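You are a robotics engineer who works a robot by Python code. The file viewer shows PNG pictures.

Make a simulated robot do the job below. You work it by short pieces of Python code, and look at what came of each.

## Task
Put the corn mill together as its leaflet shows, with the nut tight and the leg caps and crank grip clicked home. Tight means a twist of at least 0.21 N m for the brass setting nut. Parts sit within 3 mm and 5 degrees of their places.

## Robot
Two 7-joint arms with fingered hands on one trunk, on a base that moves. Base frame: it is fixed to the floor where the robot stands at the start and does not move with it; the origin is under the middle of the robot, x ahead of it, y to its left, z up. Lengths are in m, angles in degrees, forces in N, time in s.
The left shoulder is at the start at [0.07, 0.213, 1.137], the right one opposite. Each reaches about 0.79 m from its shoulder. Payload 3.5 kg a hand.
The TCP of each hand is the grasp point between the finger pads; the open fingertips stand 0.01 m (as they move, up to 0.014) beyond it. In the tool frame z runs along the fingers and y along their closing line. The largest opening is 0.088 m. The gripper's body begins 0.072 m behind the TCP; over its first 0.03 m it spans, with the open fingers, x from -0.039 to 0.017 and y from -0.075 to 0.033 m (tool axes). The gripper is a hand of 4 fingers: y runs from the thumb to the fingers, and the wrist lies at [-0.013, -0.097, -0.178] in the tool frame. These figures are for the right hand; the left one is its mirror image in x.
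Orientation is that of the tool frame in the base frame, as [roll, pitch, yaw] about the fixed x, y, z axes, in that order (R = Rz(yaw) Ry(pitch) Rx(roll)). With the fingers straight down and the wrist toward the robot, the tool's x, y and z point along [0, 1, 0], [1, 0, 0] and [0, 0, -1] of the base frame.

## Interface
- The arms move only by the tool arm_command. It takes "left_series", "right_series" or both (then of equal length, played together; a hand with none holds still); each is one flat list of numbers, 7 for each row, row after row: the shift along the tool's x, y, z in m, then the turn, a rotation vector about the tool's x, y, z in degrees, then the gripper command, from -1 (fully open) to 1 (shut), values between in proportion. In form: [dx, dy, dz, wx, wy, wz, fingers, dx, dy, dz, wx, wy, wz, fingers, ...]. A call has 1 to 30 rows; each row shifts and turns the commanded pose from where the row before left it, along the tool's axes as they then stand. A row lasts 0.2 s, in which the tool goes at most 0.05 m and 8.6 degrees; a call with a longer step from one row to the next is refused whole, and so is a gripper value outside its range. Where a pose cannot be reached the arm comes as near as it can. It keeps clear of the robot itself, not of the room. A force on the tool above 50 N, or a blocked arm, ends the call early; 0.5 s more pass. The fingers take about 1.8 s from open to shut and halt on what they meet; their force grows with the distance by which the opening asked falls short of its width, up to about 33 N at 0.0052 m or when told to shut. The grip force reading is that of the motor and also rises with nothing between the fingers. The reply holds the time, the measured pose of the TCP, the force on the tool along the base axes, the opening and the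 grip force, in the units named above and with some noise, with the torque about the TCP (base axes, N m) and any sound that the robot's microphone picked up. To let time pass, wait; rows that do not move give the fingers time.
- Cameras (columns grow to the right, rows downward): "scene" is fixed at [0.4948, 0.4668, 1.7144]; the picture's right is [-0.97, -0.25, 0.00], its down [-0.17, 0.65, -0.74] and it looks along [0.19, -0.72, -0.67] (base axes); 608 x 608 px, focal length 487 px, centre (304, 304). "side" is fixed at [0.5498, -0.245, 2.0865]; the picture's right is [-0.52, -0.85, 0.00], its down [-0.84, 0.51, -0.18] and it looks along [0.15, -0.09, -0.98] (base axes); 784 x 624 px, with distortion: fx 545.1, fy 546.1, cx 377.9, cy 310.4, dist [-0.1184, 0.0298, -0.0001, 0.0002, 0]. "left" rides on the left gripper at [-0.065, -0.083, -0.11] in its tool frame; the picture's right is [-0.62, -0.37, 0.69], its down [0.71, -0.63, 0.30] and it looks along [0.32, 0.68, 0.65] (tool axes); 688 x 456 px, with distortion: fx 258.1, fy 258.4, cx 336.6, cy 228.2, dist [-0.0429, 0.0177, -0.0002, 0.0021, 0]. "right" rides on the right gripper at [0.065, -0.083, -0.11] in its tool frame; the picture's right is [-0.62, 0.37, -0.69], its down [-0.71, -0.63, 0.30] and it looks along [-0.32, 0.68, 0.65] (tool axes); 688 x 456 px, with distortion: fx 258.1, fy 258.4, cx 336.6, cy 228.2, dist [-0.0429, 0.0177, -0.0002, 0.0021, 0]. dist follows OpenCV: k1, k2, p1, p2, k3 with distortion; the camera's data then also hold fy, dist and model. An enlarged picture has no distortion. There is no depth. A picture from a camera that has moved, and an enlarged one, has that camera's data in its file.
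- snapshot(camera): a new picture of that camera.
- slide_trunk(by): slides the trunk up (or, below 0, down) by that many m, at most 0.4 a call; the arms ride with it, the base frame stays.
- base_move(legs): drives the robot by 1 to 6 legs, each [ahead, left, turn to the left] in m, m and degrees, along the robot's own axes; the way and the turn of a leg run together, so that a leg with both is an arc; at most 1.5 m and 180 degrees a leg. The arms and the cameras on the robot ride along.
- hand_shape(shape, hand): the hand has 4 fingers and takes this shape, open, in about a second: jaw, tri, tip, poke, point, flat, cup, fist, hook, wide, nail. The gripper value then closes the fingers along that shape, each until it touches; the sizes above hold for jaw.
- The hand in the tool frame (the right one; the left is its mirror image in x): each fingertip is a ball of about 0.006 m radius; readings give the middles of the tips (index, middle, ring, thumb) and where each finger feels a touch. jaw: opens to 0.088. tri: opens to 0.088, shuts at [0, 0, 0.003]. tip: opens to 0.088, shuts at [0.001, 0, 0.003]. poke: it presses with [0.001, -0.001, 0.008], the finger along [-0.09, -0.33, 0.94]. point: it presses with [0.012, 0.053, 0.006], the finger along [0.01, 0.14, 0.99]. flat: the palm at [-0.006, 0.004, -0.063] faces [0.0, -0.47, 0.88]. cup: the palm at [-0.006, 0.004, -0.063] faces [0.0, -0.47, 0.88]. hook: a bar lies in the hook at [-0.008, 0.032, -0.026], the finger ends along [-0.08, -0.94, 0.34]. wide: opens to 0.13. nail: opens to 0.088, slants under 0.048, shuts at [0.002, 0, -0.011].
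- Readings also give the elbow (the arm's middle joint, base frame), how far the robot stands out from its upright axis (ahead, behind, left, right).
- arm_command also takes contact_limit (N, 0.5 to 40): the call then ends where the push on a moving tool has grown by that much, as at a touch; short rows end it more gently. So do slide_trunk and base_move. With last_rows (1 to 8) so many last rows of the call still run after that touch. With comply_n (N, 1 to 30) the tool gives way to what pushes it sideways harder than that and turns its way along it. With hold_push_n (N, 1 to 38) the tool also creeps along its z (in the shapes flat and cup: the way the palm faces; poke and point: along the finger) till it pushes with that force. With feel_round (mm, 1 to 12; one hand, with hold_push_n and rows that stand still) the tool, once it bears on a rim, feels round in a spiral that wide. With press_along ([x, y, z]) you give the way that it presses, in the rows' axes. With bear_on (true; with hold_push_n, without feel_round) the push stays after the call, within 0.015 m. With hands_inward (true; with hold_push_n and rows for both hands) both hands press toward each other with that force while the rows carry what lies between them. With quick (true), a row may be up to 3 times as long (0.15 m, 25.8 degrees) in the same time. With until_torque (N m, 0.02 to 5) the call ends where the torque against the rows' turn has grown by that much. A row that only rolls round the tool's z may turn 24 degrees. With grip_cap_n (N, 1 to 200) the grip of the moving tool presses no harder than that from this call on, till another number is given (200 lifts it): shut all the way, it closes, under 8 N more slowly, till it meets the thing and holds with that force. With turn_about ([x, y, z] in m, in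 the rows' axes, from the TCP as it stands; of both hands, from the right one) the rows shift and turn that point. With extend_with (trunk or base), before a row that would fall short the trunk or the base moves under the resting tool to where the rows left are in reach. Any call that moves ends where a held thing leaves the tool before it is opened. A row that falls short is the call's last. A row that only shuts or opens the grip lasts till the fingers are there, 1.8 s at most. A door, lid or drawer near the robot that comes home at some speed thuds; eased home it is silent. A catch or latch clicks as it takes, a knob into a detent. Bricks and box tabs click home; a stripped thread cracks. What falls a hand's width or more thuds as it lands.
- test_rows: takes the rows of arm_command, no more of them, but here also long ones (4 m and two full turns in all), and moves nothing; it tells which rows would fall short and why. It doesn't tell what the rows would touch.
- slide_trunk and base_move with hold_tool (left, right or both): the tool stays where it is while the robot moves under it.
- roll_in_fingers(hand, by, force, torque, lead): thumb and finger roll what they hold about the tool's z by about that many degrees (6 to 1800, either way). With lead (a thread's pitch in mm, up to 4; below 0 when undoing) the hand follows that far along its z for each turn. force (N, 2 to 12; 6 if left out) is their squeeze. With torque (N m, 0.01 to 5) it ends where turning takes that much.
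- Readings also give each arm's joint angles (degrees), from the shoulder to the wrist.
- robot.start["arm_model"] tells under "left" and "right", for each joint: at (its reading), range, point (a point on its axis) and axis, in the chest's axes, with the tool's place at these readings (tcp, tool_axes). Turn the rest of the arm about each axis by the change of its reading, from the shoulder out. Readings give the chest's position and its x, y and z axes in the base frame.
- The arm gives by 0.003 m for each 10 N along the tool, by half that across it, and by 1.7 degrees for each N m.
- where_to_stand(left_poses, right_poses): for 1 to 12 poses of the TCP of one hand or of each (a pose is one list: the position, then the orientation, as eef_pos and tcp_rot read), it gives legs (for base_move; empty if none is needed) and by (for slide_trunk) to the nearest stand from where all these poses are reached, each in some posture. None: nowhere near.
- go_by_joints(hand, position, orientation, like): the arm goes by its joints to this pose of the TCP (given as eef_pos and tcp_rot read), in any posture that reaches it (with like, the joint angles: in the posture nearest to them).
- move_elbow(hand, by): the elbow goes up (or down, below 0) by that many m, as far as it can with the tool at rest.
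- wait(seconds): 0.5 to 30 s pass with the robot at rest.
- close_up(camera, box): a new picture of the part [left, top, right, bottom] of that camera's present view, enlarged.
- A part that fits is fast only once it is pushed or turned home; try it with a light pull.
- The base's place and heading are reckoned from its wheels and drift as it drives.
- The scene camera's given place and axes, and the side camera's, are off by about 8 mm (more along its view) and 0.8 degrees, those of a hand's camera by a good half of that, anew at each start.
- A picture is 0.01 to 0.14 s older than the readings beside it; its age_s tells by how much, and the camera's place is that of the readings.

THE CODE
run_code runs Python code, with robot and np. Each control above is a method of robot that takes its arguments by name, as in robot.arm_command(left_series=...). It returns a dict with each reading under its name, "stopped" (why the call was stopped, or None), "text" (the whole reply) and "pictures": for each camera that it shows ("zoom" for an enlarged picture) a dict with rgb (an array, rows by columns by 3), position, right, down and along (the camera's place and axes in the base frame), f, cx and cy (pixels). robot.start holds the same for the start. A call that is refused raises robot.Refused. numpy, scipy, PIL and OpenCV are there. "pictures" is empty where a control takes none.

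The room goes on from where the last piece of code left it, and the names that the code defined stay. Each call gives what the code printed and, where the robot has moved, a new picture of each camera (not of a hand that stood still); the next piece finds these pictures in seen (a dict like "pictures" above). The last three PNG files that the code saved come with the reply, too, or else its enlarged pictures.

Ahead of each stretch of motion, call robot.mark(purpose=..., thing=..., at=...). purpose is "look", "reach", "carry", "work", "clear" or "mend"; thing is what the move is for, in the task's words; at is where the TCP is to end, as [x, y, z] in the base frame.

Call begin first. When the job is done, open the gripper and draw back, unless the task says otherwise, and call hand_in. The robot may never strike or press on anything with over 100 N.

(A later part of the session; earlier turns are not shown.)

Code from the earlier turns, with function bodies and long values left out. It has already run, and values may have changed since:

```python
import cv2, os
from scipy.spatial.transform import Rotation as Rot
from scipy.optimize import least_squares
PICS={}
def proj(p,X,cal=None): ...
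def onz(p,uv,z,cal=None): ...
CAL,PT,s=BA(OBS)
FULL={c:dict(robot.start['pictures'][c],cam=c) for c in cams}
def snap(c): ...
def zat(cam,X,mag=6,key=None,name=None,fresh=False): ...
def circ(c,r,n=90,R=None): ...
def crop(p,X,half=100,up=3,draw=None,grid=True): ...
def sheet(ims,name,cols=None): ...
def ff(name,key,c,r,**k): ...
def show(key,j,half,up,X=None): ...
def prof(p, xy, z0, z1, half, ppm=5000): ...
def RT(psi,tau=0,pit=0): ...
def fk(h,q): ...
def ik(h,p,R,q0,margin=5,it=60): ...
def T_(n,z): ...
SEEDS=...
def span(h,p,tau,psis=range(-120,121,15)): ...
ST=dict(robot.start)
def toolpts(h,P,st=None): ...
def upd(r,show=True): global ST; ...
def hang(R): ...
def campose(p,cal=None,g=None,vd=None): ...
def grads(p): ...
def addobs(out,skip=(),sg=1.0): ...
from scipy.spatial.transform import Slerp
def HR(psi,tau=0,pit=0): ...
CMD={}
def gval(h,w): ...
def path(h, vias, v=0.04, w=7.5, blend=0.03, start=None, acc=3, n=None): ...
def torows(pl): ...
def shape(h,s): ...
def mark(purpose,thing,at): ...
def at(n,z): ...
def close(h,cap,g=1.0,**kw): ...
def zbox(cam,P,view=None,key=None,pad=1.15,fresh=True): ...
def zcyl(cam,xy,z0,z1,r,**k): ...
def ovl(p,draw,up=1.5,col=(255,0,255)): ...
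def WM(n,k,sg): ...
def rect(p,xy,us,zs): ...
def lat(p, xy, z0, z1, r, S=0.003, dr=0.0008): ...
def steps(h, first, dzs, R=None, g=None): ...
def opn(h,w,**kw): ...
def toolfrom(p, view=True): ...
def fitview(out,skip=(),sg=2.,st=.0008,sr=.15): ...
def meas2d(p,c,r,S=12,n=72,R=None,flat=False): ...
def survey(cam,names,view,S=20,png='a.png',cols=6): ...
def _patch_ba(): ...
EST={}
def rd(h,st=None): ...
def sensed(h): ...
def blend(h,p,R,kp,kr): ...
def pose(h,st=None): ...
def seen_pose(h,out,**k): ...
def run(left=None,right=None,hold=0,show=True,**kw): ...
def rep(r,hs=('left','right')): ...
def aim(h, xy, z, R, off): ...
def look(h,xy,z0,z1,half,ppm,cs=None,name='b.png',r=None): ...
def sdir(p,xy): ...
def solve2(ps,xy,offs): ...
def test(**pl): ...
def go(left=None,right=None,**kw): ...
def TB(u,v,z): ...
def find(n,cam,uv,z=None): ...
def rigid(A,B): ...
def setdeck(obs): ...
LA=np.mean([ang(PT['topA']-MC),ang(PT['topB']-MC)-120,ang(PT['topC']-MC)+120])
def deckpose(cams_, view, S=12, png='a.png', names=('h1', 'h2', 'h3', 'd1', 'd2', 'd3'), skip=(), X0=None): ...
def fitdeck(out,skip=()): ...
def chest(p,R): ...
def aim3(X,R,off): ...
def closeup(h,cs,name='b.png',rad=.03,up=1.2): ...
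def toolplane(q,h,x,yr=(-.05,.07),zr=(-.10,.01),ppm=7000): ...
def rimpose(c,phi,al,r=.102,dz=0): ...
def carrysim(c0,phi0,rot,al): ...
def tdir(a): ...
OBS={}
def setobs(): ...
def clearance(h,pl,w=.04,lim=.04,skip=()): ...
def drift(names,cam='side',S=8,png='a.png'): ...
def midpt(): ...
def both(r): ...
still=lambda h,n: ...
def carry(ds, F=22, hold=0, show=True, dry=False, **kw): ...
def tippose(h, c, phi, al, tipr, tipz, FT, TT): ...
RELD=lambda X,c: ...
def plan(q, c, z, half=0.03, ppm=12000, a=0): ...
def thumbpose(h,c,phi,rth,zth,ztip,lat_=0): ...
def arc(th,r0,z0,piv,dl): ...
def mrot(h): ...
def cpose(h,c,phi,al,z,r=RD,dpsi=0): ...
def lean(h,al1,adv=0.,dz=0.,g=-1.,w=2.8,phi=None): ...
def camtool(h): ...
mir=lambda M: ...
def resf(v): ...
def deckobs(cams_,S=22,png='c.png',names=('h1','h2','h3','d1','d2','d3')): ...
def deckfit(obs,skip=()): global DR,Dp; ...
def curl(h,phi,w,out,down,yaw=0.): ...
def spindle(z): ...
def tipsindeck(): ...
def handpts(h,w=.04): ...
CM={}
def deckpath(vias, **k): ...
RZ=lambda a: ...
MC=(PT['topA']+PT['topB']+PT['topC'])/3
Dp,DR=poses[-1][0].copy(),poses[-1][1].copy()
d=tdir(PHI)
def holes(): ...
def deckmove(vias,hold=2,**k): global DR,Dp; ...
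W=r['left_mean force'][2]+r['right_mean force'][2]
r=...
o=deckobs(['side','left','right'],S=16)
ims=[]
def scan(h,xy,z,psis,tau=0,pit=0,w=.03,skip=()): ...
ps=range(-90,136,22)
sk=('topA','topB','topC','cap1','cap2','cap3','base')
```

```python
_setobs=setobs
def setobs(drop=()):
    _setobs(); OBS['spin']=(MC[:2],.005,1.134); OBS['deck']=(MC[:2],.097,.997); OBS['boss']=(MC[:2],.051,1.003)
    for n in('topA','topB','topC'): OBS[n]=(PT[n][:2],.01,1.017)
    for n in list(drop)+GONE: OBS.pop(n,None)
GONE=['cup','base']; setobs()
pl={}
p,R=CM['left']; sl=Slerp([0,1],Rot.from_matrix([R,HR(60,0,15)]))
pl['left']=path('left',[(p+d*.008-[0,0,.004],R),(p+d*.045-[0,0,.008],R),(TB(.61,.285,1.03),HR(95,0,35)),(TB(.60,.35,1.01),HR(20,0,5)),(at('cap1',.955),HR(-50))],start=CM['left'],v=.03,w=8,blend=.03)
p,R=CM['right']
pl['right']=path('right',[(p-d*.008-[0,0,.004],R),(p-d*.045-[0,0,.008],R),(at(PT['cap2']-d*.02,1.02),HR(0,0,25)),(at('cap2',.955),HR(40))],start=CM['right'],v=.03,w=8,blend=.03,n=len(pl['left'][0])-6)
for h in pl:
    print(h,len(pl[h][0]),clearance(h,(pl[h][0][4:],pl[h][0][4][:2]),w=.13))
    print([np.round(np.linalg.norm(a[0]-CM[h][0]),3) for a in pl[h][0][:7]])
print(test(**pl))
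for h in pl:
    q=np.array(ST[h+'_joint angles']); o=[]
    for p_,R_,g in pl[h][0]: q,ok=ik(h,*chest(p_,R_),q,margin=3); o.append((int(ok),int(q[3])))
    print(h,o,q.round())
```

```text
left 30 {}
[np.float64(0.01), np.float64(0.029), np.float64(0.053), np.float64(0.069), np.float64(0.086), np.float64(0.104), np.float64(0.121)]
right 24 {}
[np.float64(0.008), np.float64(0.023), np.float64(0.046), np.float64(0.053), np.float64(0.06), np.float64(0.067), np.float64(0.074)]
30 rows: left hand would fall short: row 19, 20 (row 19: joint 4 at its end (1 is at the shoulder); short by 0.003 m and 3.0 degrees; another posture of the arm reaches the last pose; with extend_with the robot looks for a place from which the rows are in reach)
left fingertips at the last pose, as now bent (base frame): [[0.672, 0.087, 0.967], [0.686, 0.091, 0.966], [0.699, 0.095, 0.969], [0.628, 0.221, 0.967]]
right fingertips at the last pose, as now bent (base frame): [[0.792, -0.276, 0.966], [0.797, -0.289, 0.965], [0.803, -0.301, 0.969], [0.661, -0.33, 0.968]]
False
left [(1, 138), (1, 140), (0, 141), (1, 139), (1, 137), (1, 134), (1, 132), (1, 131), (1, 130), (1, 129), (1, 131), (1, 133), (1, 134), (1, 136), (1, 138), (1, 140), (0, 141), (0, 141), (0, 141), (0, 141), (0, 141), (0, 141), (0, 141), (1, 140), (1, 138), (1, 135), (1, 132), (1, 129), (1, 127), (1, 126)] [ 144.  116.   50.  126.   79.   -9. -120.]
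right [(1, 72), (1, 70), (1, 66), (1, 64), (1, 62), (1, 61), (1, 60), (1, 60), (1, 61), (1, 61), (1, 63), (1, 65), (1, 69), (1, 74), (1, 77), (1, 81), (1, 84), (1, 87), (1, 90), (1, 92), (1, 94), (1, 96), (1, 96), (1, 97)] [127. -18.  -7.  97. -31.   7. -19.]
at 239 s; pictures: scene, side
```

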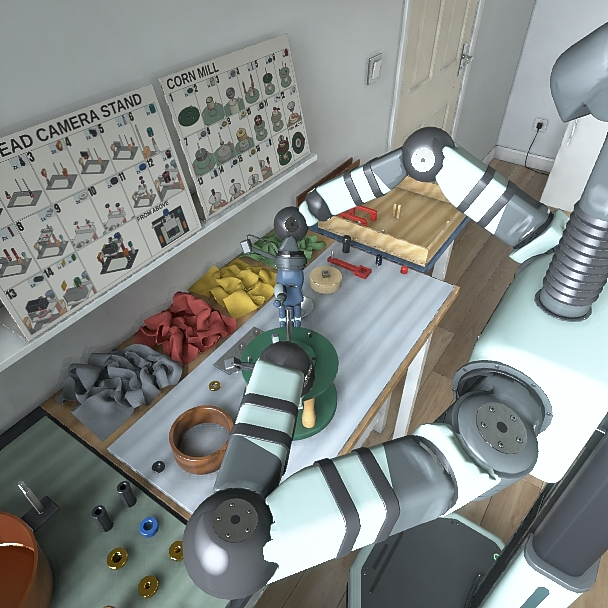

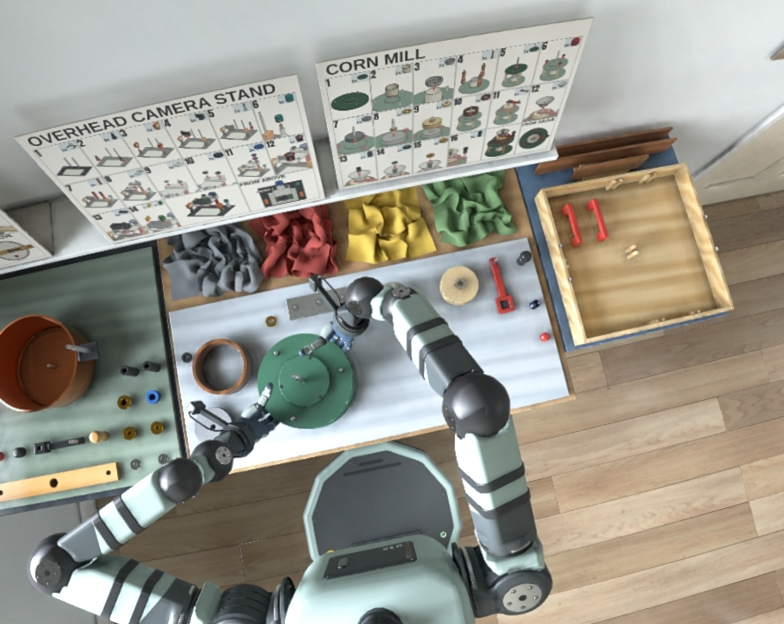

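```python
def cat(*pls): return sum([list(a[0]) for a in pls],[]),pls[0][1]
def endof(pl): return pl[0][-1][:2]
pl={}
for h,s,vias in(('left',1,[(TB(.635,.285,1.025),HR(95,0,35)),(TB(.645,.36,1.0),HR(20,0,5)),(at('cap1',.955),HR(-50))]),('right',-1,[(at(PT['cap2']-d*.02,1.02),HR(0,0,25)),(at('cap2',.955),HR(40))])):
    p,R=CM[h]; a=([(p+s*d*o-[0,0,z],R,-1.) for o,z in((.003,.002),(.010,.005),(.024,.007),(.040,.007))],CM[h])
    pl[h]=cat(a,path(h,vias,start=endof(a),v=.03,w=8.3,blend=.03,acc=2))
    print(h,len(pl[h][0]),clearance(h,(pl[h][0][4:],pl[h][0][3][:2]),w=.13))
mark('reach','red leg caps',at('cap1',.886))
r=go(**pl,hold=1); print([l for l in r['text'].split('\n') if 'sound' in l or 'heard' in l])
shape('left','tri'); shape('right','tri')
PHI=90; o=deckobs(['side','scene'],S=12); deckfit(o); holes()
```

```text
left 30 {'topB': (0.035, 0, 10), 'deck': (0.012, 0, 10)}
right 20 {'deck': (0.019, 0, 10)}
t 247.4 stopped: None {'left_mean force': [-0.01, -0.15, -0.33], 'right_mean force': [-0.05, 0.44, -0.23], "left joints allow a turn about the tool's z of": [60.0, -40.0], "right joints allow a turn about the tool's z of": [60.0, -110.0]}
  left [0.6526 0.1561 0.9533] psi,tau,pit [-49.9  -0.1  -0.1] F [0.4, 0.6, -0.6] T [-0.02, 0.0, 0.02] w 0.1298 gf 0.0 q [131, 112, 57, 126, 71, -11, -119]
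  right [ 0.7265 -0.3038  0.9537] psi,tau,pit [40.1 -0.1  0. ] F [-0.8, -0.7, -0.1] T [0.01, 0.01, -0.02] w 0.13 gf 0.1 q [127, -3, 10, 99, -13, 4, -30]
   sensed-cmd mm [ 0.   1.5 -2.4] deg [-0.14  0.17  0.1 ] est [0.6526 0.1549 0.9537]
   sensed-cmd mm [-0.7  2.4 -0.9] deg [-0.06 -0.01  0.08] est [ 0.7286 -0.3047  0.9545]
[]
left tri 0.0877 [[-0.0071, 0.0498, 0.0022], [0.0083, 0.0506, 0.0032], [0.0217, -0.0061, -0.0435], [0.0003, -0.0521, 0.0009]] None
right tri 0.086 [[0.0072, 0.0514, 0.0027], [-0.0076, 0.0514, 0.003], [-0.0214, -0.0062, -0.0431], [0.0021, -0.051, 0.0009]] None
deck [ 0.6803 -0.1525  0.9873] h1 at 14.07 lean along/across [0.18 0.05] outliers [] rms 0.81
h1 topA [ -0.2  -0.8 -20.5]; h3 topB [ -0.3  -0.5 -20.5]; h2 topC [ -0.7  -0.3 -20.1];
at 249 s; pictures: scene, right, left, side, c.png
```

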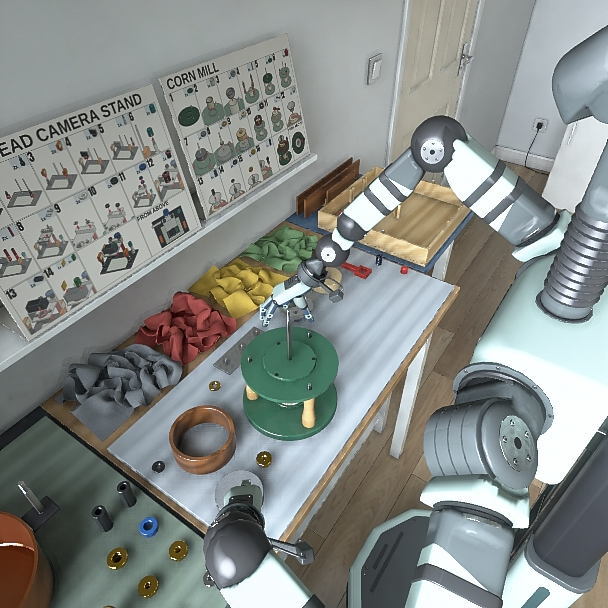

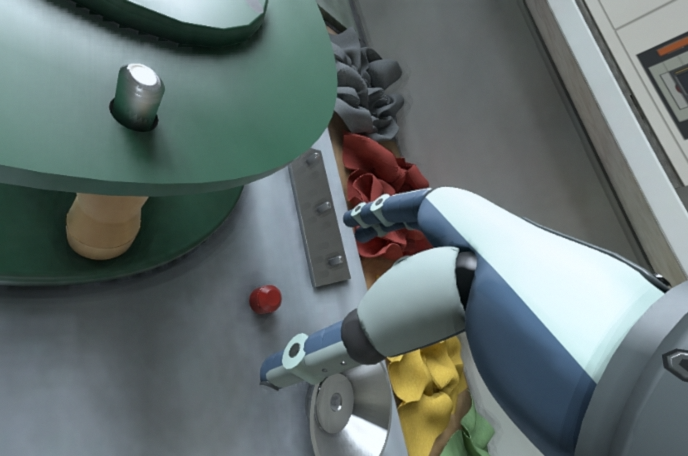

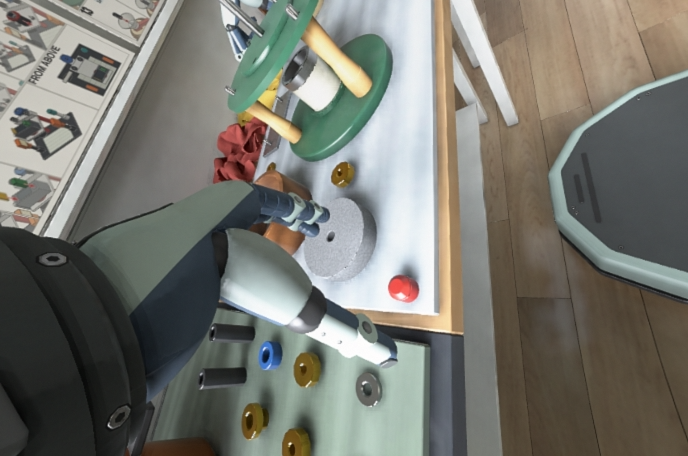

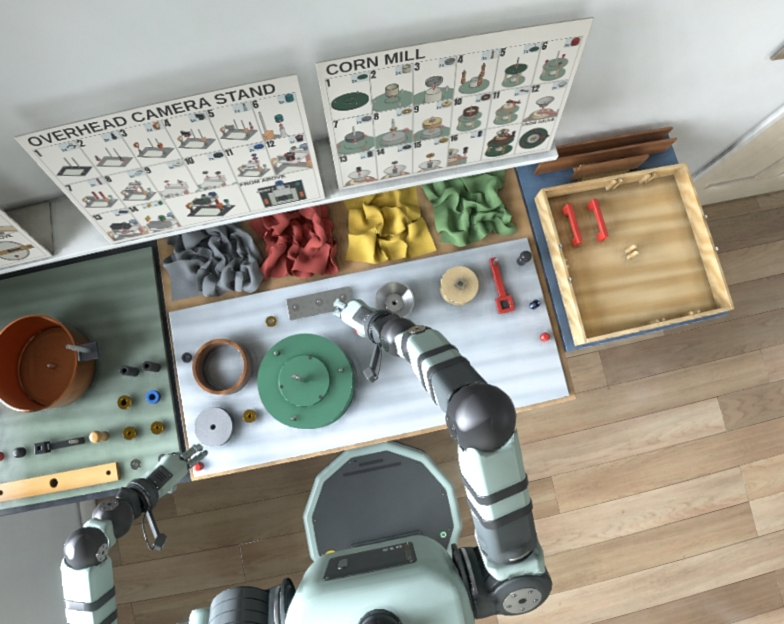

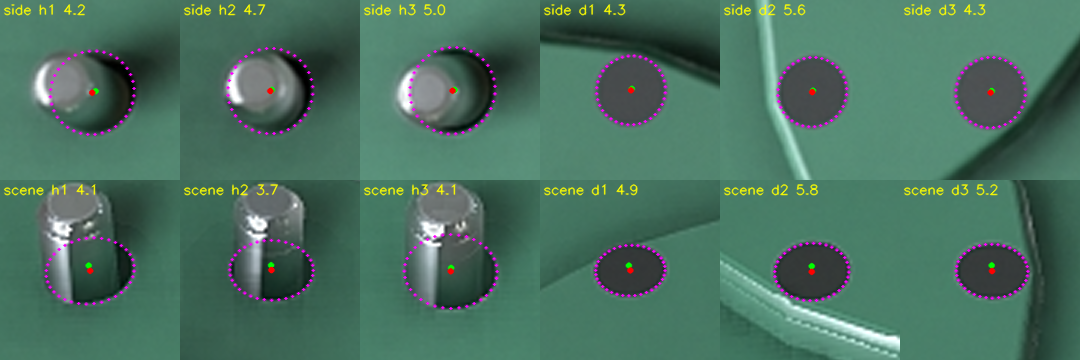

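```python
r1=drift(['topA','topB','topC'],'side',S=8,png='a.png'); r2=drift(['topA','topB','topC'],'scene',S=8,png=None)
for n in r1: PT[n]=r1[n]*.7+r2[n]*.3
print({n:PT[n].round(4) for n in r1}); MC=at(Dp,1.0077); ZDK=.9959
oL=survey('left',['cap1','stoneT'],'l_cap1',S=22,png='b.png'); seen_pose('left',oL)
oR=survey('right',['cap2','topC'],'r_cap2',S=30,png='c.png'); seen_pose('right',oR)
setobs()
for h,n in(('left','cap1'),('right','cap2')):
    print(h,pose(h)[0],PT[n],clearance(h,path(h,[(at(n,.885),None)]),w=.04,skip=(n,)))
```

```text
topA [0.4 0.1]; topB [ 0.3 -0.1]; topC [-0.2  0.1]; 
topA [ 0.9 -0.1]; topB [ 0.3 -0.1]; topC [-0.4 -0.2]; 
{'topA': array([ 0.7569, -0.1327,  1.0077]), 'topB': array([ 0.6265, -0.0959,  1.0077]), 'topC': array([ 0.6593, -0.2273,  1.0077])}
l_cap1 [-0.2 -0.  -0.1] [-0.02 -0.06 -0.03] res [ 0.3 -0.2 -0.8  0.3]
  tool seen [0.6528 0.1551 0.9522] cam [0.6526 0.155  0.9519] read [0.6526 0.1549 0.9537]
r_cap2 [ 0.9 -1.4 -0.1] [-0.86 -0.62  0.2 ] res [-1.2  0.8  0.3 -0.3]
  tool seen [ 0.7288 -0.3037  0.9541] cam [ 0.73   -0.3034  0.9545] read [ 0.7286 -0.3047  0.9545]
left [0.6528 0.155  0.9525] [0.6526 0.1541 0.8918] {'stone': (0.009, 4, 5)}
right [ 0.7288 -0.3039  0.9541] [ 0.729  -0.306   0.8918] {'topC': (0.025, 3, 18), 'deck': (0.014, 4, 18), 'hopper': (0.033, 4, 11)}
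at 249 s; pictures: a.png, b.png, c.png
```

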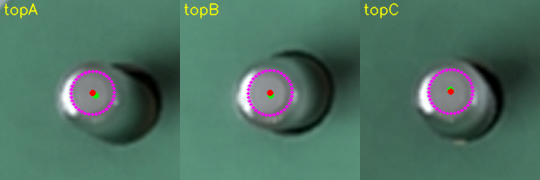

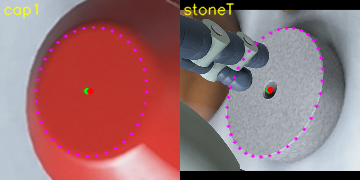

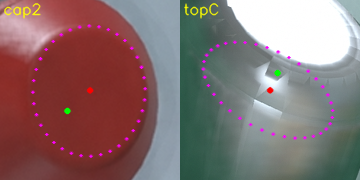

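```python
EST['right']=sensed('right'); oR={'cap2':oR['cap2']}; seen_pose('right',oR)
for psi in(30,40,50,58,66):
    print(psi,clearance('right',path('right',[(at('cap2',.885),HR(psi))],v=.01),w=.04,skip=('cap2',)))
for psi in(-50,-62,-72):
    print(psi,clearance('left',path('left',[(at('cap1',.885),HR(psi))],v=.01),w=.036,skip=('cap1',)))
```

```text
r_cap2 [-1.4  1.2 -0.4] [-0.11 -0.11  0.  ] res [-0.3  0.3]
  tool seen [ 0.7282 -0.3039  0.9532] cam [ 0.73   -0.3034  0.9545] read [ 0.7282 -0.3036  0.9541]
30 {'topC': (0.008, 9, 18), 'deck': (-0.004, 9, 18), 'hopper': (0.029, 9, 12)}
40 {'topC': (0.025, 6, 18), 'deck': (0.015, 9, 18), 'hopper': (0.033, 9, 11)}
50 {'topC': (0.035, 4, 18), 'deck': (0.031, 7, 18), 'hopper': (0.033, 9, 11)}
58 {'deck': (0.034, 8, 3), 'hopper': (0.034, 9, 11)}
66 {'deck': (0.03, 9, 2), 'hopper': (0.03, 9, 9)}
-50 {'stone': (0.01, 9, 5)}
-62 {'stone': (0.012, 9, 5)}
-72 {'stone': (0.015, 9, 5)}
at 249 s; pictures: none, as the robot has not moved
```

```python
g=gval('left',.036); pl={}
for h,n,psi in(('left','cap1',-55),('right','cap2',50)):
    pl[h]=path(h,[(at(n,.910),HR(psi),g),(at(n,.8852),HR(psi),g)],v=.009,acc=2,blend=.002)
mark('reach','red leg caps',at('cap2',.8852))
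r=go(**pl,hold=1,contact_limit=None) if False else go(**pl,hold=1)
ims=[]
for h in pl:
    p,R=pose(h); ims.append(zbox(h,np.vstack([circ(p+[0,0,.015],.03,8),circ(p-[0,0,.015],.03,8)]))['rgb'])
sheet(ims,'a.png',2)
oL=survey('left',['cap1'],'l_cap1b',S=30,png='b.png'); fitview(oL); oR=survey('right',['cap2'],'r_cap2b',S=30,png='c.png'); fitview(oR)
```

```text
t 251.5 stopped: None {"left joints allow a turn about the tool's z of": [120.0, -70.0], "right joints allow a turn about the tool's z of": [110.0, -80.0]}
  left [0.6526 0.153  0.8877] psi,tau,pit [-54.7  -0.1  -0.2] F [-1.0, 0.1, 0.1] T [0.01, 0.0, -0.02] w 0.0359 gf 0.0 q [128, 109, 42, 120, 58, -8, -131]
  right [ 0.729  -0.309   0.8862] psi,tau,pit [49.9  0.1  0.2] F [-0.1, -0.4, -0.9] T [0.0, -0.04, 0.0] w 0.0363 gf 0.2 q [114, -2, 7, 90, -21, 2, -42]
   sensed-cmd mm [-0.1 -1.7  2.1] deg [-0.15  0.1   0.33] est [0.6526 0.1536 0.8858]
   sensed-cmd mm [-0.2 -2.2  1. ] deg [ 0.01  0.27 -0.18] est [ 0.7289 -0.3066  0.8855]
l_cap1b [ 0.6  0.3 -0. ] [-0.03  0.04 -0.01] res [0.1 0.1]
  tool seen [0.6522 0.1522 0.8864] cam [0.6525 0.1517 0.8869] read [0.6526 0.1536 0.8858]
r_cap2b [-0.8  0.4 -0.1] [-0.04 -0.05  0.01] res [-0.2  0.1]
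  tool seen [ 0.7278 -0.3074  0.8855] cam [ 0.7286 -0.3072  0.8862] read [ 0.7289 -0.3066  0.8855]
at 252 s; pictures: scene, right, left, side, a.png, b.png, c.png
```

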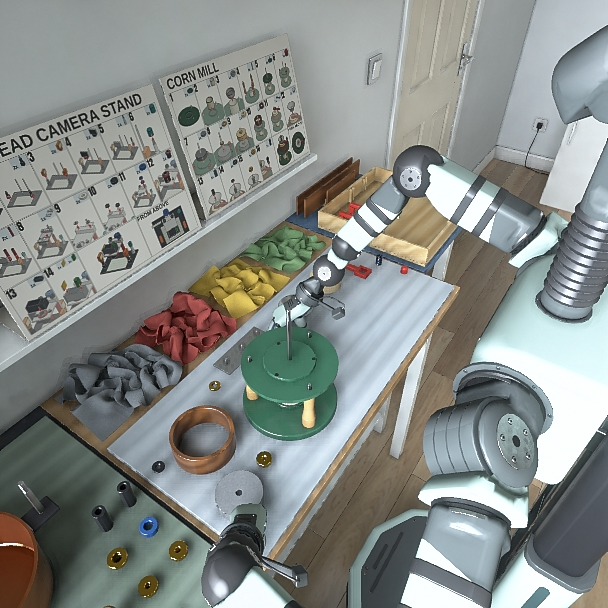

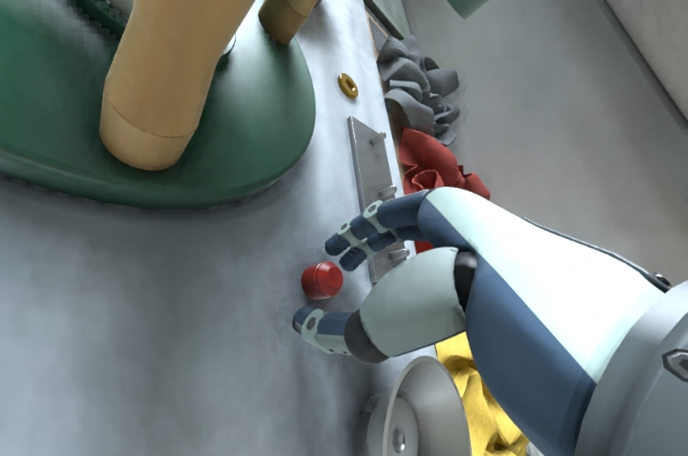

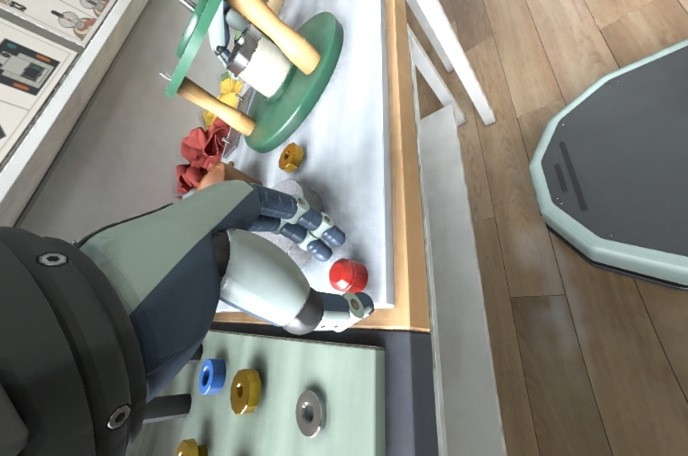

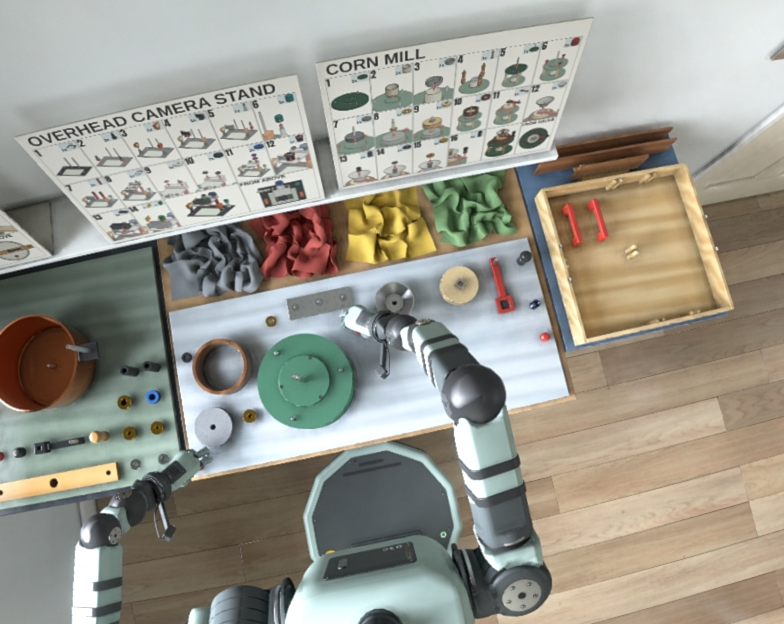

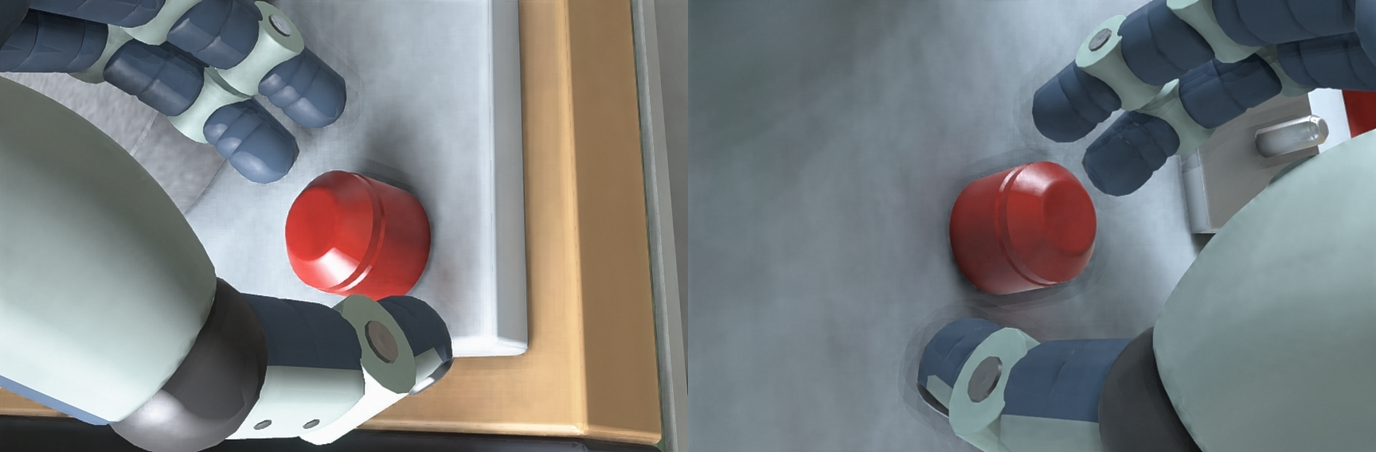

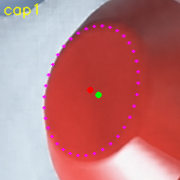

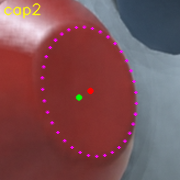

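```python
seen_pose('left',oL); seen_pose('right',oR); pl={}
for h,n in(('left','cap1'),('right','cap2')):
    p,R=pose(h); t=at(n,.8853); pl[h]=([(t,R,gval(h,.028)),(t,R,1.)],(p,R))
r=run(**pl,grip_cap_n=12)
for h in pl: print(h,r[h+'_fingertips'],r.get(h+'_touch'))
ims=[]
for h in pl:
    p,R=pose(h); ims.append(zbox(h,np.vstack([circ(p+[0,0,.015],.025,8),circ(p-[0,0,.015],.025,8)]))['rgb'])
sheet(ims,'a.png',2)
```

```text
l_cap1b [ 0.6  0.3 -0. ] [-0.03  0.04 -0.01] res [0.1 0.1]
  tool seen [0.6522 0.1522 0.8864] cam [0.6525 0.1517 0.8869] read [0.6526 0.1536 0.8858]
r_cap2b [-0.8  0.4 -0.1] [-0.04 -0.05  0.01] res [-0.2  0.1]
  tool seen [ 0.7278 -0.3074  0.8855] cam [ 0.7286 -0.3072  0.8862] read [ 0.7289 -0.3066  0.8855]
t 253.4 stopped: None {'left_touch': [[-0.0062, 0.009, 0.0027], [0.0043, 0.0083, 0.0033], None, [-0.0013, -0.0089, 0.0019]], 'right_touch': [[0.0058, 0.0074, 0.0025], [-0.0052, 0.0073, 0.0031], None, [0.001, -0.0114, 0.0014]], "left joints allow a turn about the tool's z of": [120.0, -70.0], "right joints allow a turn about the tool's z of": [110.0, -80.0]}
  left [0.6531 0.154  0.886 ] psi,tau,pit [-54.7  -0.1  -0.2] F [0.9, 0.5, 0.1] T [0.03, -0.03, 0.03] w 0.0131 gf 10.1 q [128, 109, 42, 119, 58, -9, -132]
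  right [ 0.7295 -0.3063  0.8877] psi,tau,pit [49.9  0.1  0.2] F [-1.0, -0.8, -0.6] T [0.01, 0.01, -0.03] w 0.0151 gf 7.4 q [114, -2, 7, 90, -21, 2, -42]
   sensed-cmd mm [0.2 0.2 0.5] deg [-0.12  0.01  0.16] est [0.6526 0.1541 0.8854]
   sensed-cmd mm [ 0.4 -0.5  1.4] deg [-0.02  0.13 -0.09] est [ 0.7291 -0.3061  0.8857]
left [[-0.007, 0.0123, 0.0047], [0.0066, 0.0111, 0.0029], [0.0211, -0.0062, -0.0499], [0.0001, -0.0126, 0.002]] [[-0.0062, 0.009, 0.0027], [0.0043, 0.0083, 0.0033], None, [-0.0013, -0.0089, 0.0019]]
right [[0.0068, 0.0117, 0.0025], [-0.0088, 0.0097, 0.0025], [-0.0211, -0.0062, -0.0477], [-0.0001, -0.0147, 0.0019]] [[0.0058, 0.0074, 0.0025], [-0.0052, 0.0073, 0.0031], None, [0.001, -0.0114, 0.0014]]
at 253 s; pictures: scene, right, left, side, a.png
```

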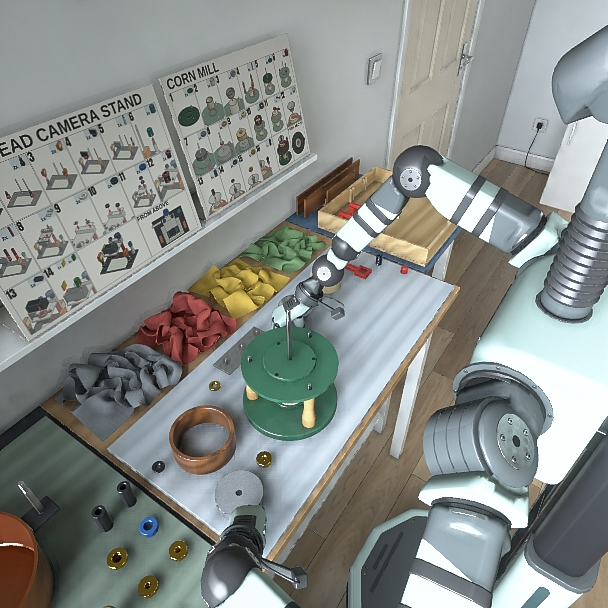

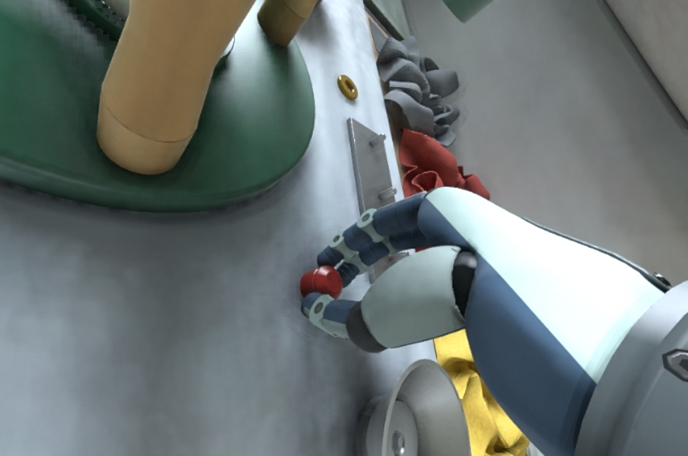

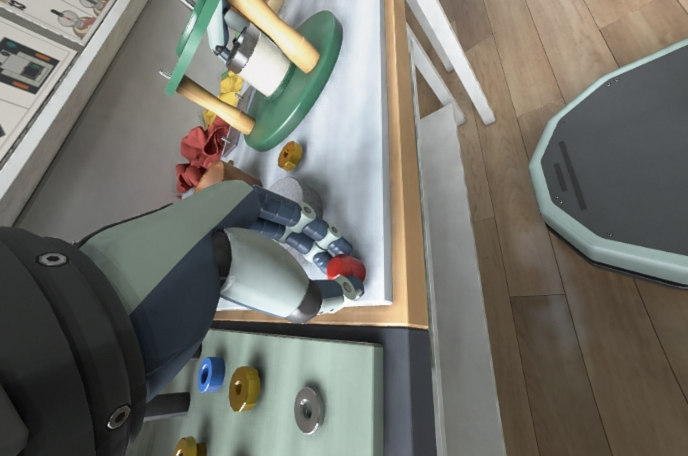

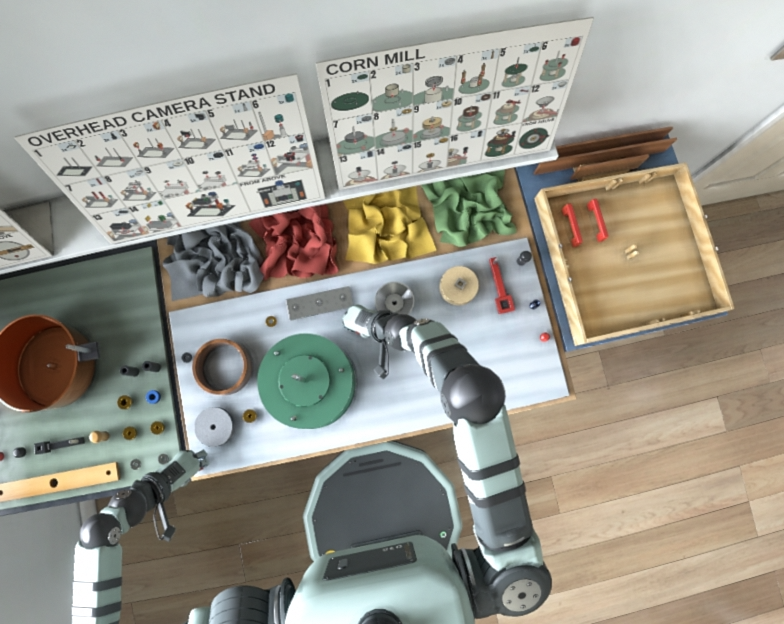

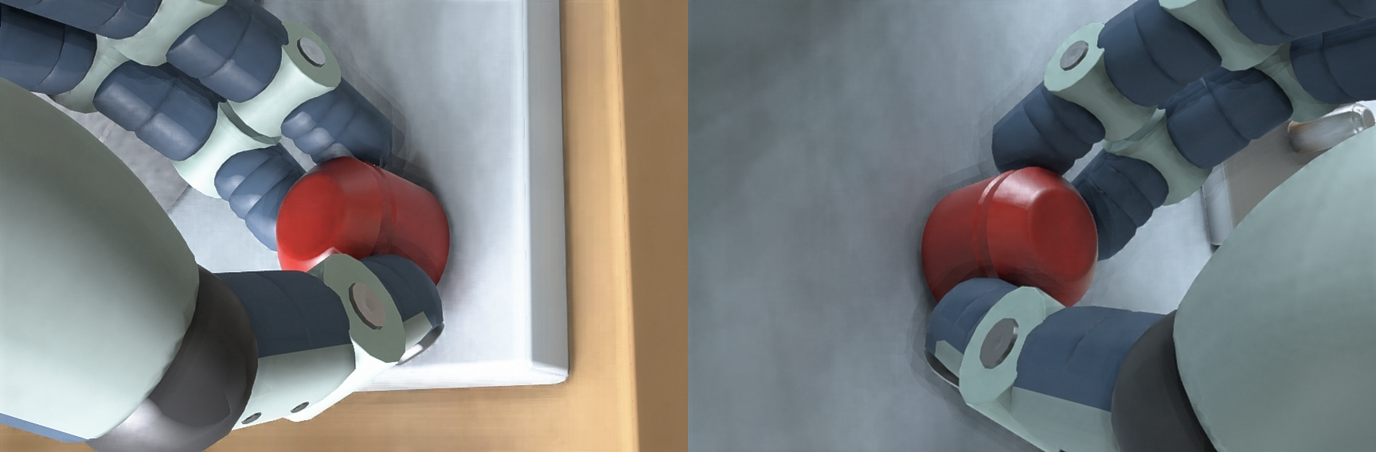

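```python
def intool(p,uv,zt):
    # the point at tool height zt seen at uv by that hand's camera
    t,Rt=toolfrom(p,False); a=onz(dict(p,view=None),uv,t[2]); o,_=campose(dict(p,view=None)); o=Rt.T@(o-t); v=Rt.T@(a-t)-o
    return o+v*(zt-o[2])/v[2]
def held(h,off,r,S=20,png=None,flat=False):
    # centre of a held part's level circle, in the tool frame
    snap(h); t,Rt=toolfrom(FULL[h],False); X=t+Rt@off; q=zbox(h,circ(X,r*2.2,12)); t,Rt=toolfrom(q,False); X=t+Rt@off
    uv,qq,sc=meas2d(q,X,r,S,R=Rt,flat=flat); c=intool(q,uv,off[2])
    im=ovl(q,[qq[::2]],1); return c,im,q
CAPT={'left':np.array([0,0,-.0064]),'right':np.array([0,-.001,-.006])}; ims=[]
for h in CAPT: CAPT[h],im,q=held(h,CAPT[h],.0056,S=25); ims.append(im)
print(CAPT); sheet(ims,'b.png',2)
GONE+=['cap1','cap2']; setobs(); pl={}
p,R=pose('left'); RA=HR(-55); pl['left']=path('left',[(at(p,.96),R),(TB(.73,.22,1.055),RA),(aim('left',PT['topA'],1.05,RA,CAPT['left']),RA),(aim('left',PT['topA'],1.026,RA,CAPT['left']),RA)],v=.03,blend=.04)
p,R=pose('right'); RCc=HR(46); pl['right']=path('right',[(at(p,1.055),R),(aim('right',PT['topC'],1.055,RCc,CAPT['right']),RCc),(aim('right',PT['topC'],1.026,RCc,CAPT['right']),RCc)],v=.03,blend=.03,n=len(pl['left'][0]))
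for h in pl: print(h,len(pl[h][0]),clearance(h,pl[h],w=.02,skip=('topA','topC')))
mark('carry','red leg caps',pl['left'][0][-1][0])
r=go(**pl,hold=2)
for h in pl: print(h,r[h+'_fingertips'],r.get(h+'_touch'))
ims=[]
for h,n in(('left','topA'),('right','topC')):
    for c in(h,'right' if h=='left' else 'left','scene'):
        try: q=zcyl(c,PT[n],1.0,1.03,.012); PICS[n+c]=q; ims.append(prof(q,at(n,0),.992,1.04,.022,9000))
        except Exception as e: print(c,e); ims.append(np.zeros((432,396,3),np.uint8))
sheet(ims,'a.png',3)
```

```text
Traceback (most recent call last):
  File "code142", line 11, in <module>
    for h in CAPT: CAPT[h],im,q=held(h,CAPT[h],.0056,S=25); ims.append(im)
                                ~~~~^^^^^^^^^^^^^^^^^^^^^^
  File "code142", line 9, in held
    im=ovl(q,[qq[::2]],1); return c,im,q
  File "code27", line 14, in ovl
    P,c=d if isinstance(d,tuple) else (d,col); P=np.atleast_2d(P); q=(proj(p,P)+.5)*up-.5
                                                                      ~~~~^^^^^
  File "code8", line 14, in proj
    o,R=campose(p,cal); Y=(np.atleast_2d(X)-o)@R
                           ~~~~~~~~~~~~~~~~^~
ValueError: operands could not be broadcast together with shapes (36,2) (3,)
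at 253 s; pictures: 1305_zoom.png
```

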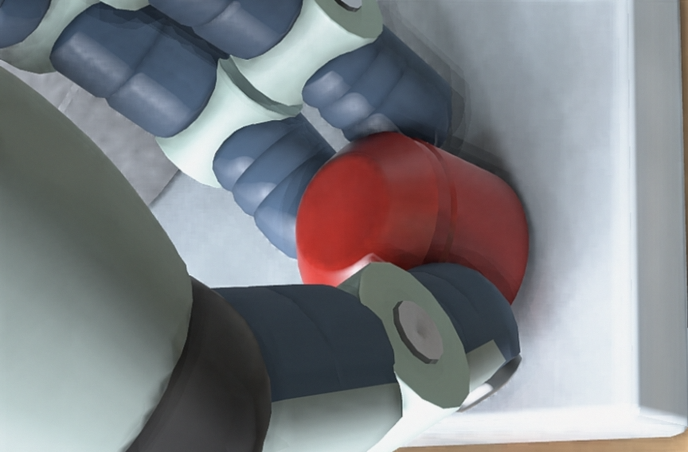

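```python
def held(h,off,r,S=20,extra=(),flat=False):
    snap(h); t,Rt=toolfrom(FULL[h],False); X=t+Rt@off; q=zbox(h,circ(X+Rt@[0,0,r],r*2.6,12)); t,Rt=toolfrom(q,False); X=t+Rt@off
    uv,qq,sc=meas2d(q,X,r,S,R=Rt,flat=flat); c=intool(q,uv,off[2])
    im=ovl(q,[circ(t+Rt@(c+[0,0,dz]),rr,48,Rt) for dz,rr in [(0,r)]+list(extra)],1); return c,im,q
CAPX=[(.0055,.00985),(.0198,.00985)]
CAPT={'left':np.array([0,0,-.0064]),'right':np.array([0,-.001,-.006])}; ims=[]
for h in CAPT: CAPT[h],im,q=held(h,CAPT[h],.0056,S=25,extra=CAPX); ims.append(im)
print(CAPT); sheet(ims,'b.png',2)
```

```text
{'left': array([ 0.0012, -0.    , -0.0064]), 'right': array([-0.0001, -0.0005, -0.006 ])}
at 253 s; pictures: b.png
```

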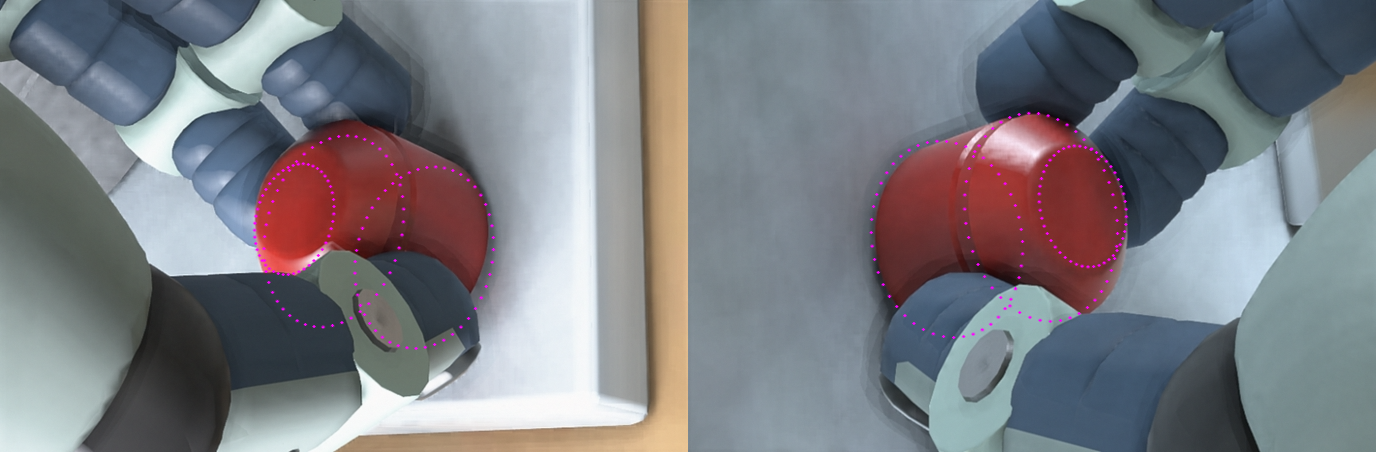

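```python
def hullpts(q,X,R,prof_,n=40):
    P=np.vstack([circ(X+R@[0,0,dz],rr,n,R) for dz,rr in prof_]); return cv2.convexHull(proj(q,P).astype(np.float32))[:,0].astype(float)
def sdist(H,pts):
    e=np.roll(H,-1,0)-H; L=np.linalg.norm(e,axis=1); k=L>1e-6; n=np.stack([e[k,1],-e[k,0]],1)/L[k,None]; H=H[k]
    if ((H.mean(0)-H)*n).sum(1).mean()>0: n=-n
    return ((pts[:,None]-H[None])*n[None]).sum(2).max(1)
def redmask(rgb):
    f=cv2.GaussianBlur(rgb.astype(np.float32),(0,0),1); return ((f[...,0]-np.maximum(f[...,1],f[...,2]))/(f[...,0]+25)>.2)
def fitsolid(q,X,R,prof_,mask,sz=.0007,st=.03,sxy=.005):
    m=cv2.morphologyEx(mask.astype(np.uint8),cv2.MORPH_CLOSE,np.ones((5,5),np.uint8)); cs,_=cv2.findContours(m,cv2.RETR_EXTERNAL,cv2.CHAIN_APPROX_NONE)
    pts=np.vstack([c[:,0] for c in cs if len(c)>40]).astype(float)[::3]; Hh,Ww=m.shape; pts=pts[(pts[:,0]>1)&(pts[:,0]<Ww-2)&(pts[:,1]>1)&(pts[:,1]<Hh-2)]
    T=lambda v:(X+R@v[:3],R@Rot.from_rotvec(np.r_[v[3:],0]).as_matrix()); v=np.zeros(5); sg=np.array([sxy,sxy,sz,st,st])
    for fs in(12,6,3,1.5,1.5):
        for it in range(2):
            dd=sdist(hullpts(q,*T(v),prof_),pts)+.5; w=1/(1+(dd/fs)**2)
            v=least_squares(lambda u:np.r_[w*(sdist(hullpts(q,*T(u),prof_),pts)+.5)/4,u/sg],v,x_scale=sg,diff_step=None,jac='3-point',max_nfev=8).x
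    dd=sdist(hullpts(q,*T(v),prof_),pts)+.5
    return T(v),v,(np.abs(dd)<1.5).mean()
CAPP=[(0,.0056),(.0055,.00985),(.0195,.00985)]
def heldsolid(h,off,prof_,maskf=redmask,**k):
    rm=max(r for _,r in prof_); zm=np.mean([z for z,_ in prof_])
    snap(h); t,Rt=toolfrom(FULL[h],False); X=t+Rt@off; q=zbox(h,circ(X+Rt@[0,0,zm],rm*2,12)); t,Rt=toolfrom(q,False); X=t+Rt@off
    (X1,R1),v,fr=fitsolid(q,X,Rt,prof_,maskf(q['rgb']),**k); c=Rt.T@(X1-t); bot=Rt.T@(X1+R1@[0,0,prof_[-1][0]]-t)
    print(h,'top',(c*1000).round(1),'bottom',(bot*1000).round(1),'tilt',np.degrees(v[3:]).round(1),'fit %.2f'%fr)
    return c,bot,ovl(q,[circ(X1+R1@[0,0,dz],rr,48,R1) for dz,rr in prof_],1)
ims=[]; CAPB={}
for h in CAPT: CAPT[h],CAPB[h],im=heldsolid(h,CAPT[h],CAPP); ims.append(im)
sheet(ims,'b.png',2)
assert all(np.linalg.norm(CAPB[h][:2])<.004 for h in CAPB)
GONE+=['cap1','cap2']; setobs(); pl={}
p,R=pose('left'); RA=HR(-55); pl['left']=path('left',[(at(p,.96),R),(TB(.73,.22,1.055),RA),(aim('left',PT['topA'],1.05,RA,CAPB['left']),RA),(aim('left',PT['topA'],1.026,RA,CAPB['left']),RA)],v=.03,blend=.04)
p,R=pose('right'); RCc=HR(46); pl['right']=path('right',[(at(p,1.055),R),(aim('right',PT['topC'],1.055,RCc,CAPB['right']),RCc),(aim('right',PT['topC'],1.026,RCc,CAPB['right']),RCc)],v=.03,blend=.03,n=len(pl['left'][0]))
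for h in pl:
    cl=clearance(h,pl[h],w=.02,skip=('topA','topC')); print(h,len(pl[h][0]),cl); assert min([v[0] for v in cl.values()]+[1])>.008
mark('carry','red leg caps',pl['left'][0][-1][0])
r=go(**pl,hold=2)
for h in pl: print(h,r[h+'_fingertips'],r.get(h+'_touch'))
ims=[]
for h,n in(('left','topA'),('right','topC')):
    for c in(h,'right' if h=='left' else 'left','scene'):
        try: q=zcyl(c,PT[n],1.0,1.03,.012); PICS[n+c]=q; ims.append(prof(q,at(n,0),.992,1.04,.022,9000))
        except Exception as e: print(c,e); ims.append(np.zeros((432,396,3),np.uint8))
sheet(ims,'a.png',3)
```

```text
left top [ 0.4  1.7 -6.1] bottom [ 1.1  1.6 13.4] tilt [0.5 2. ] fit 0.45
right top [-0.1 -0.6 -6. ] bottom [-0.6 -0.6 13.5] tilt [ 0.3 -1.4] fit 0.55
left 16 {'stone': (0.017, 0, 5), 'deck': (0.019, 16, 0), 'boss': (0.023, 16, 0)}
right 16 {'hopper': (0.033, 0, 11), 'deck': (0.019, 16, 0), 'spin': (0.036, 16, 2), 'boss': (0.016, 16, 0)}
t 257.4 stopped: None {'left_mean force': [0.22, 0.04, -0.25], 'left_touch': [[-0.0064, 0.0086, 0.0024], [0.0052, 0.0082, 0.0029], None, [-0.0021, -0.0103, 0.0018]], 'right_mean force': [-0.03, 0.17, 0.08], 'right_touch': [[0.0062, 0.0072, 0.0031], [-0.0048, 0.0052, 0.0034], None, [0.0011, -0.0113, 0.0017]], "left joints allow a turn about the tool's z of": [160.0, -120.0], "right joints allow a turn about the tool's z of": [20.0, -180.0]}
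  left [ 0.7544 -0.1312  1.0285] psi,tau,pit [-55.4   0.2   0.1] F [0.3, -0.2, 0.0] T [0.01, -0.01, -0.02] w 0.0135 gf 8.6 q [120, 43, 57, 107, 35, -10, -76]
  right [ 0.6592 -0.2267  1.0266] psi,tau,pit [46.3 -0.1 -0.2] F [-0.1, -0.2, -0.8] T [0.0, 0.01, 0.01] w 0.0132 gf 8.5 q [148, -9, 17, 119, -14, 6, -25]
   sensed-cmd mm [-0.7  0.   2. ] deg [ 0.12 -0.1  -0.28] est [ 0.7551 -0.1314  1.0271]
   sensed-cmd mm [ 0.2  0.2 -0.1] deg [ 0.04 -0.2   0.24] est [ 0.6597 -0.2264  1.0259]
left [[-0.0066, 0.0113, 0.0023], [0.0066, 0.0111, 0.0029], [0.021, -0.004, -0.0548], [-0.0007, -0.0143, 0.002]] [[-0.0064, 0.0086, 0.0024], [0.0052, 0.0082, 0.0029], None, [-0.0021, -0.0103, 0.0018]]
right [[0.0068, 0.0117, 0.0025], [-0.0069, 0.0095, 0.003], [-0.02, -0.0044, -0.0557], [-0.0001, -0.0147, 0.0019]] [[0.0062, 0.0072, 0.0031], [-0.0048, 0.0052, 0.0034], None, [0.0011, -0.0113, 0.0017]]
at 257 s; pictures: scene, right, left, side, b.png, a.png
```

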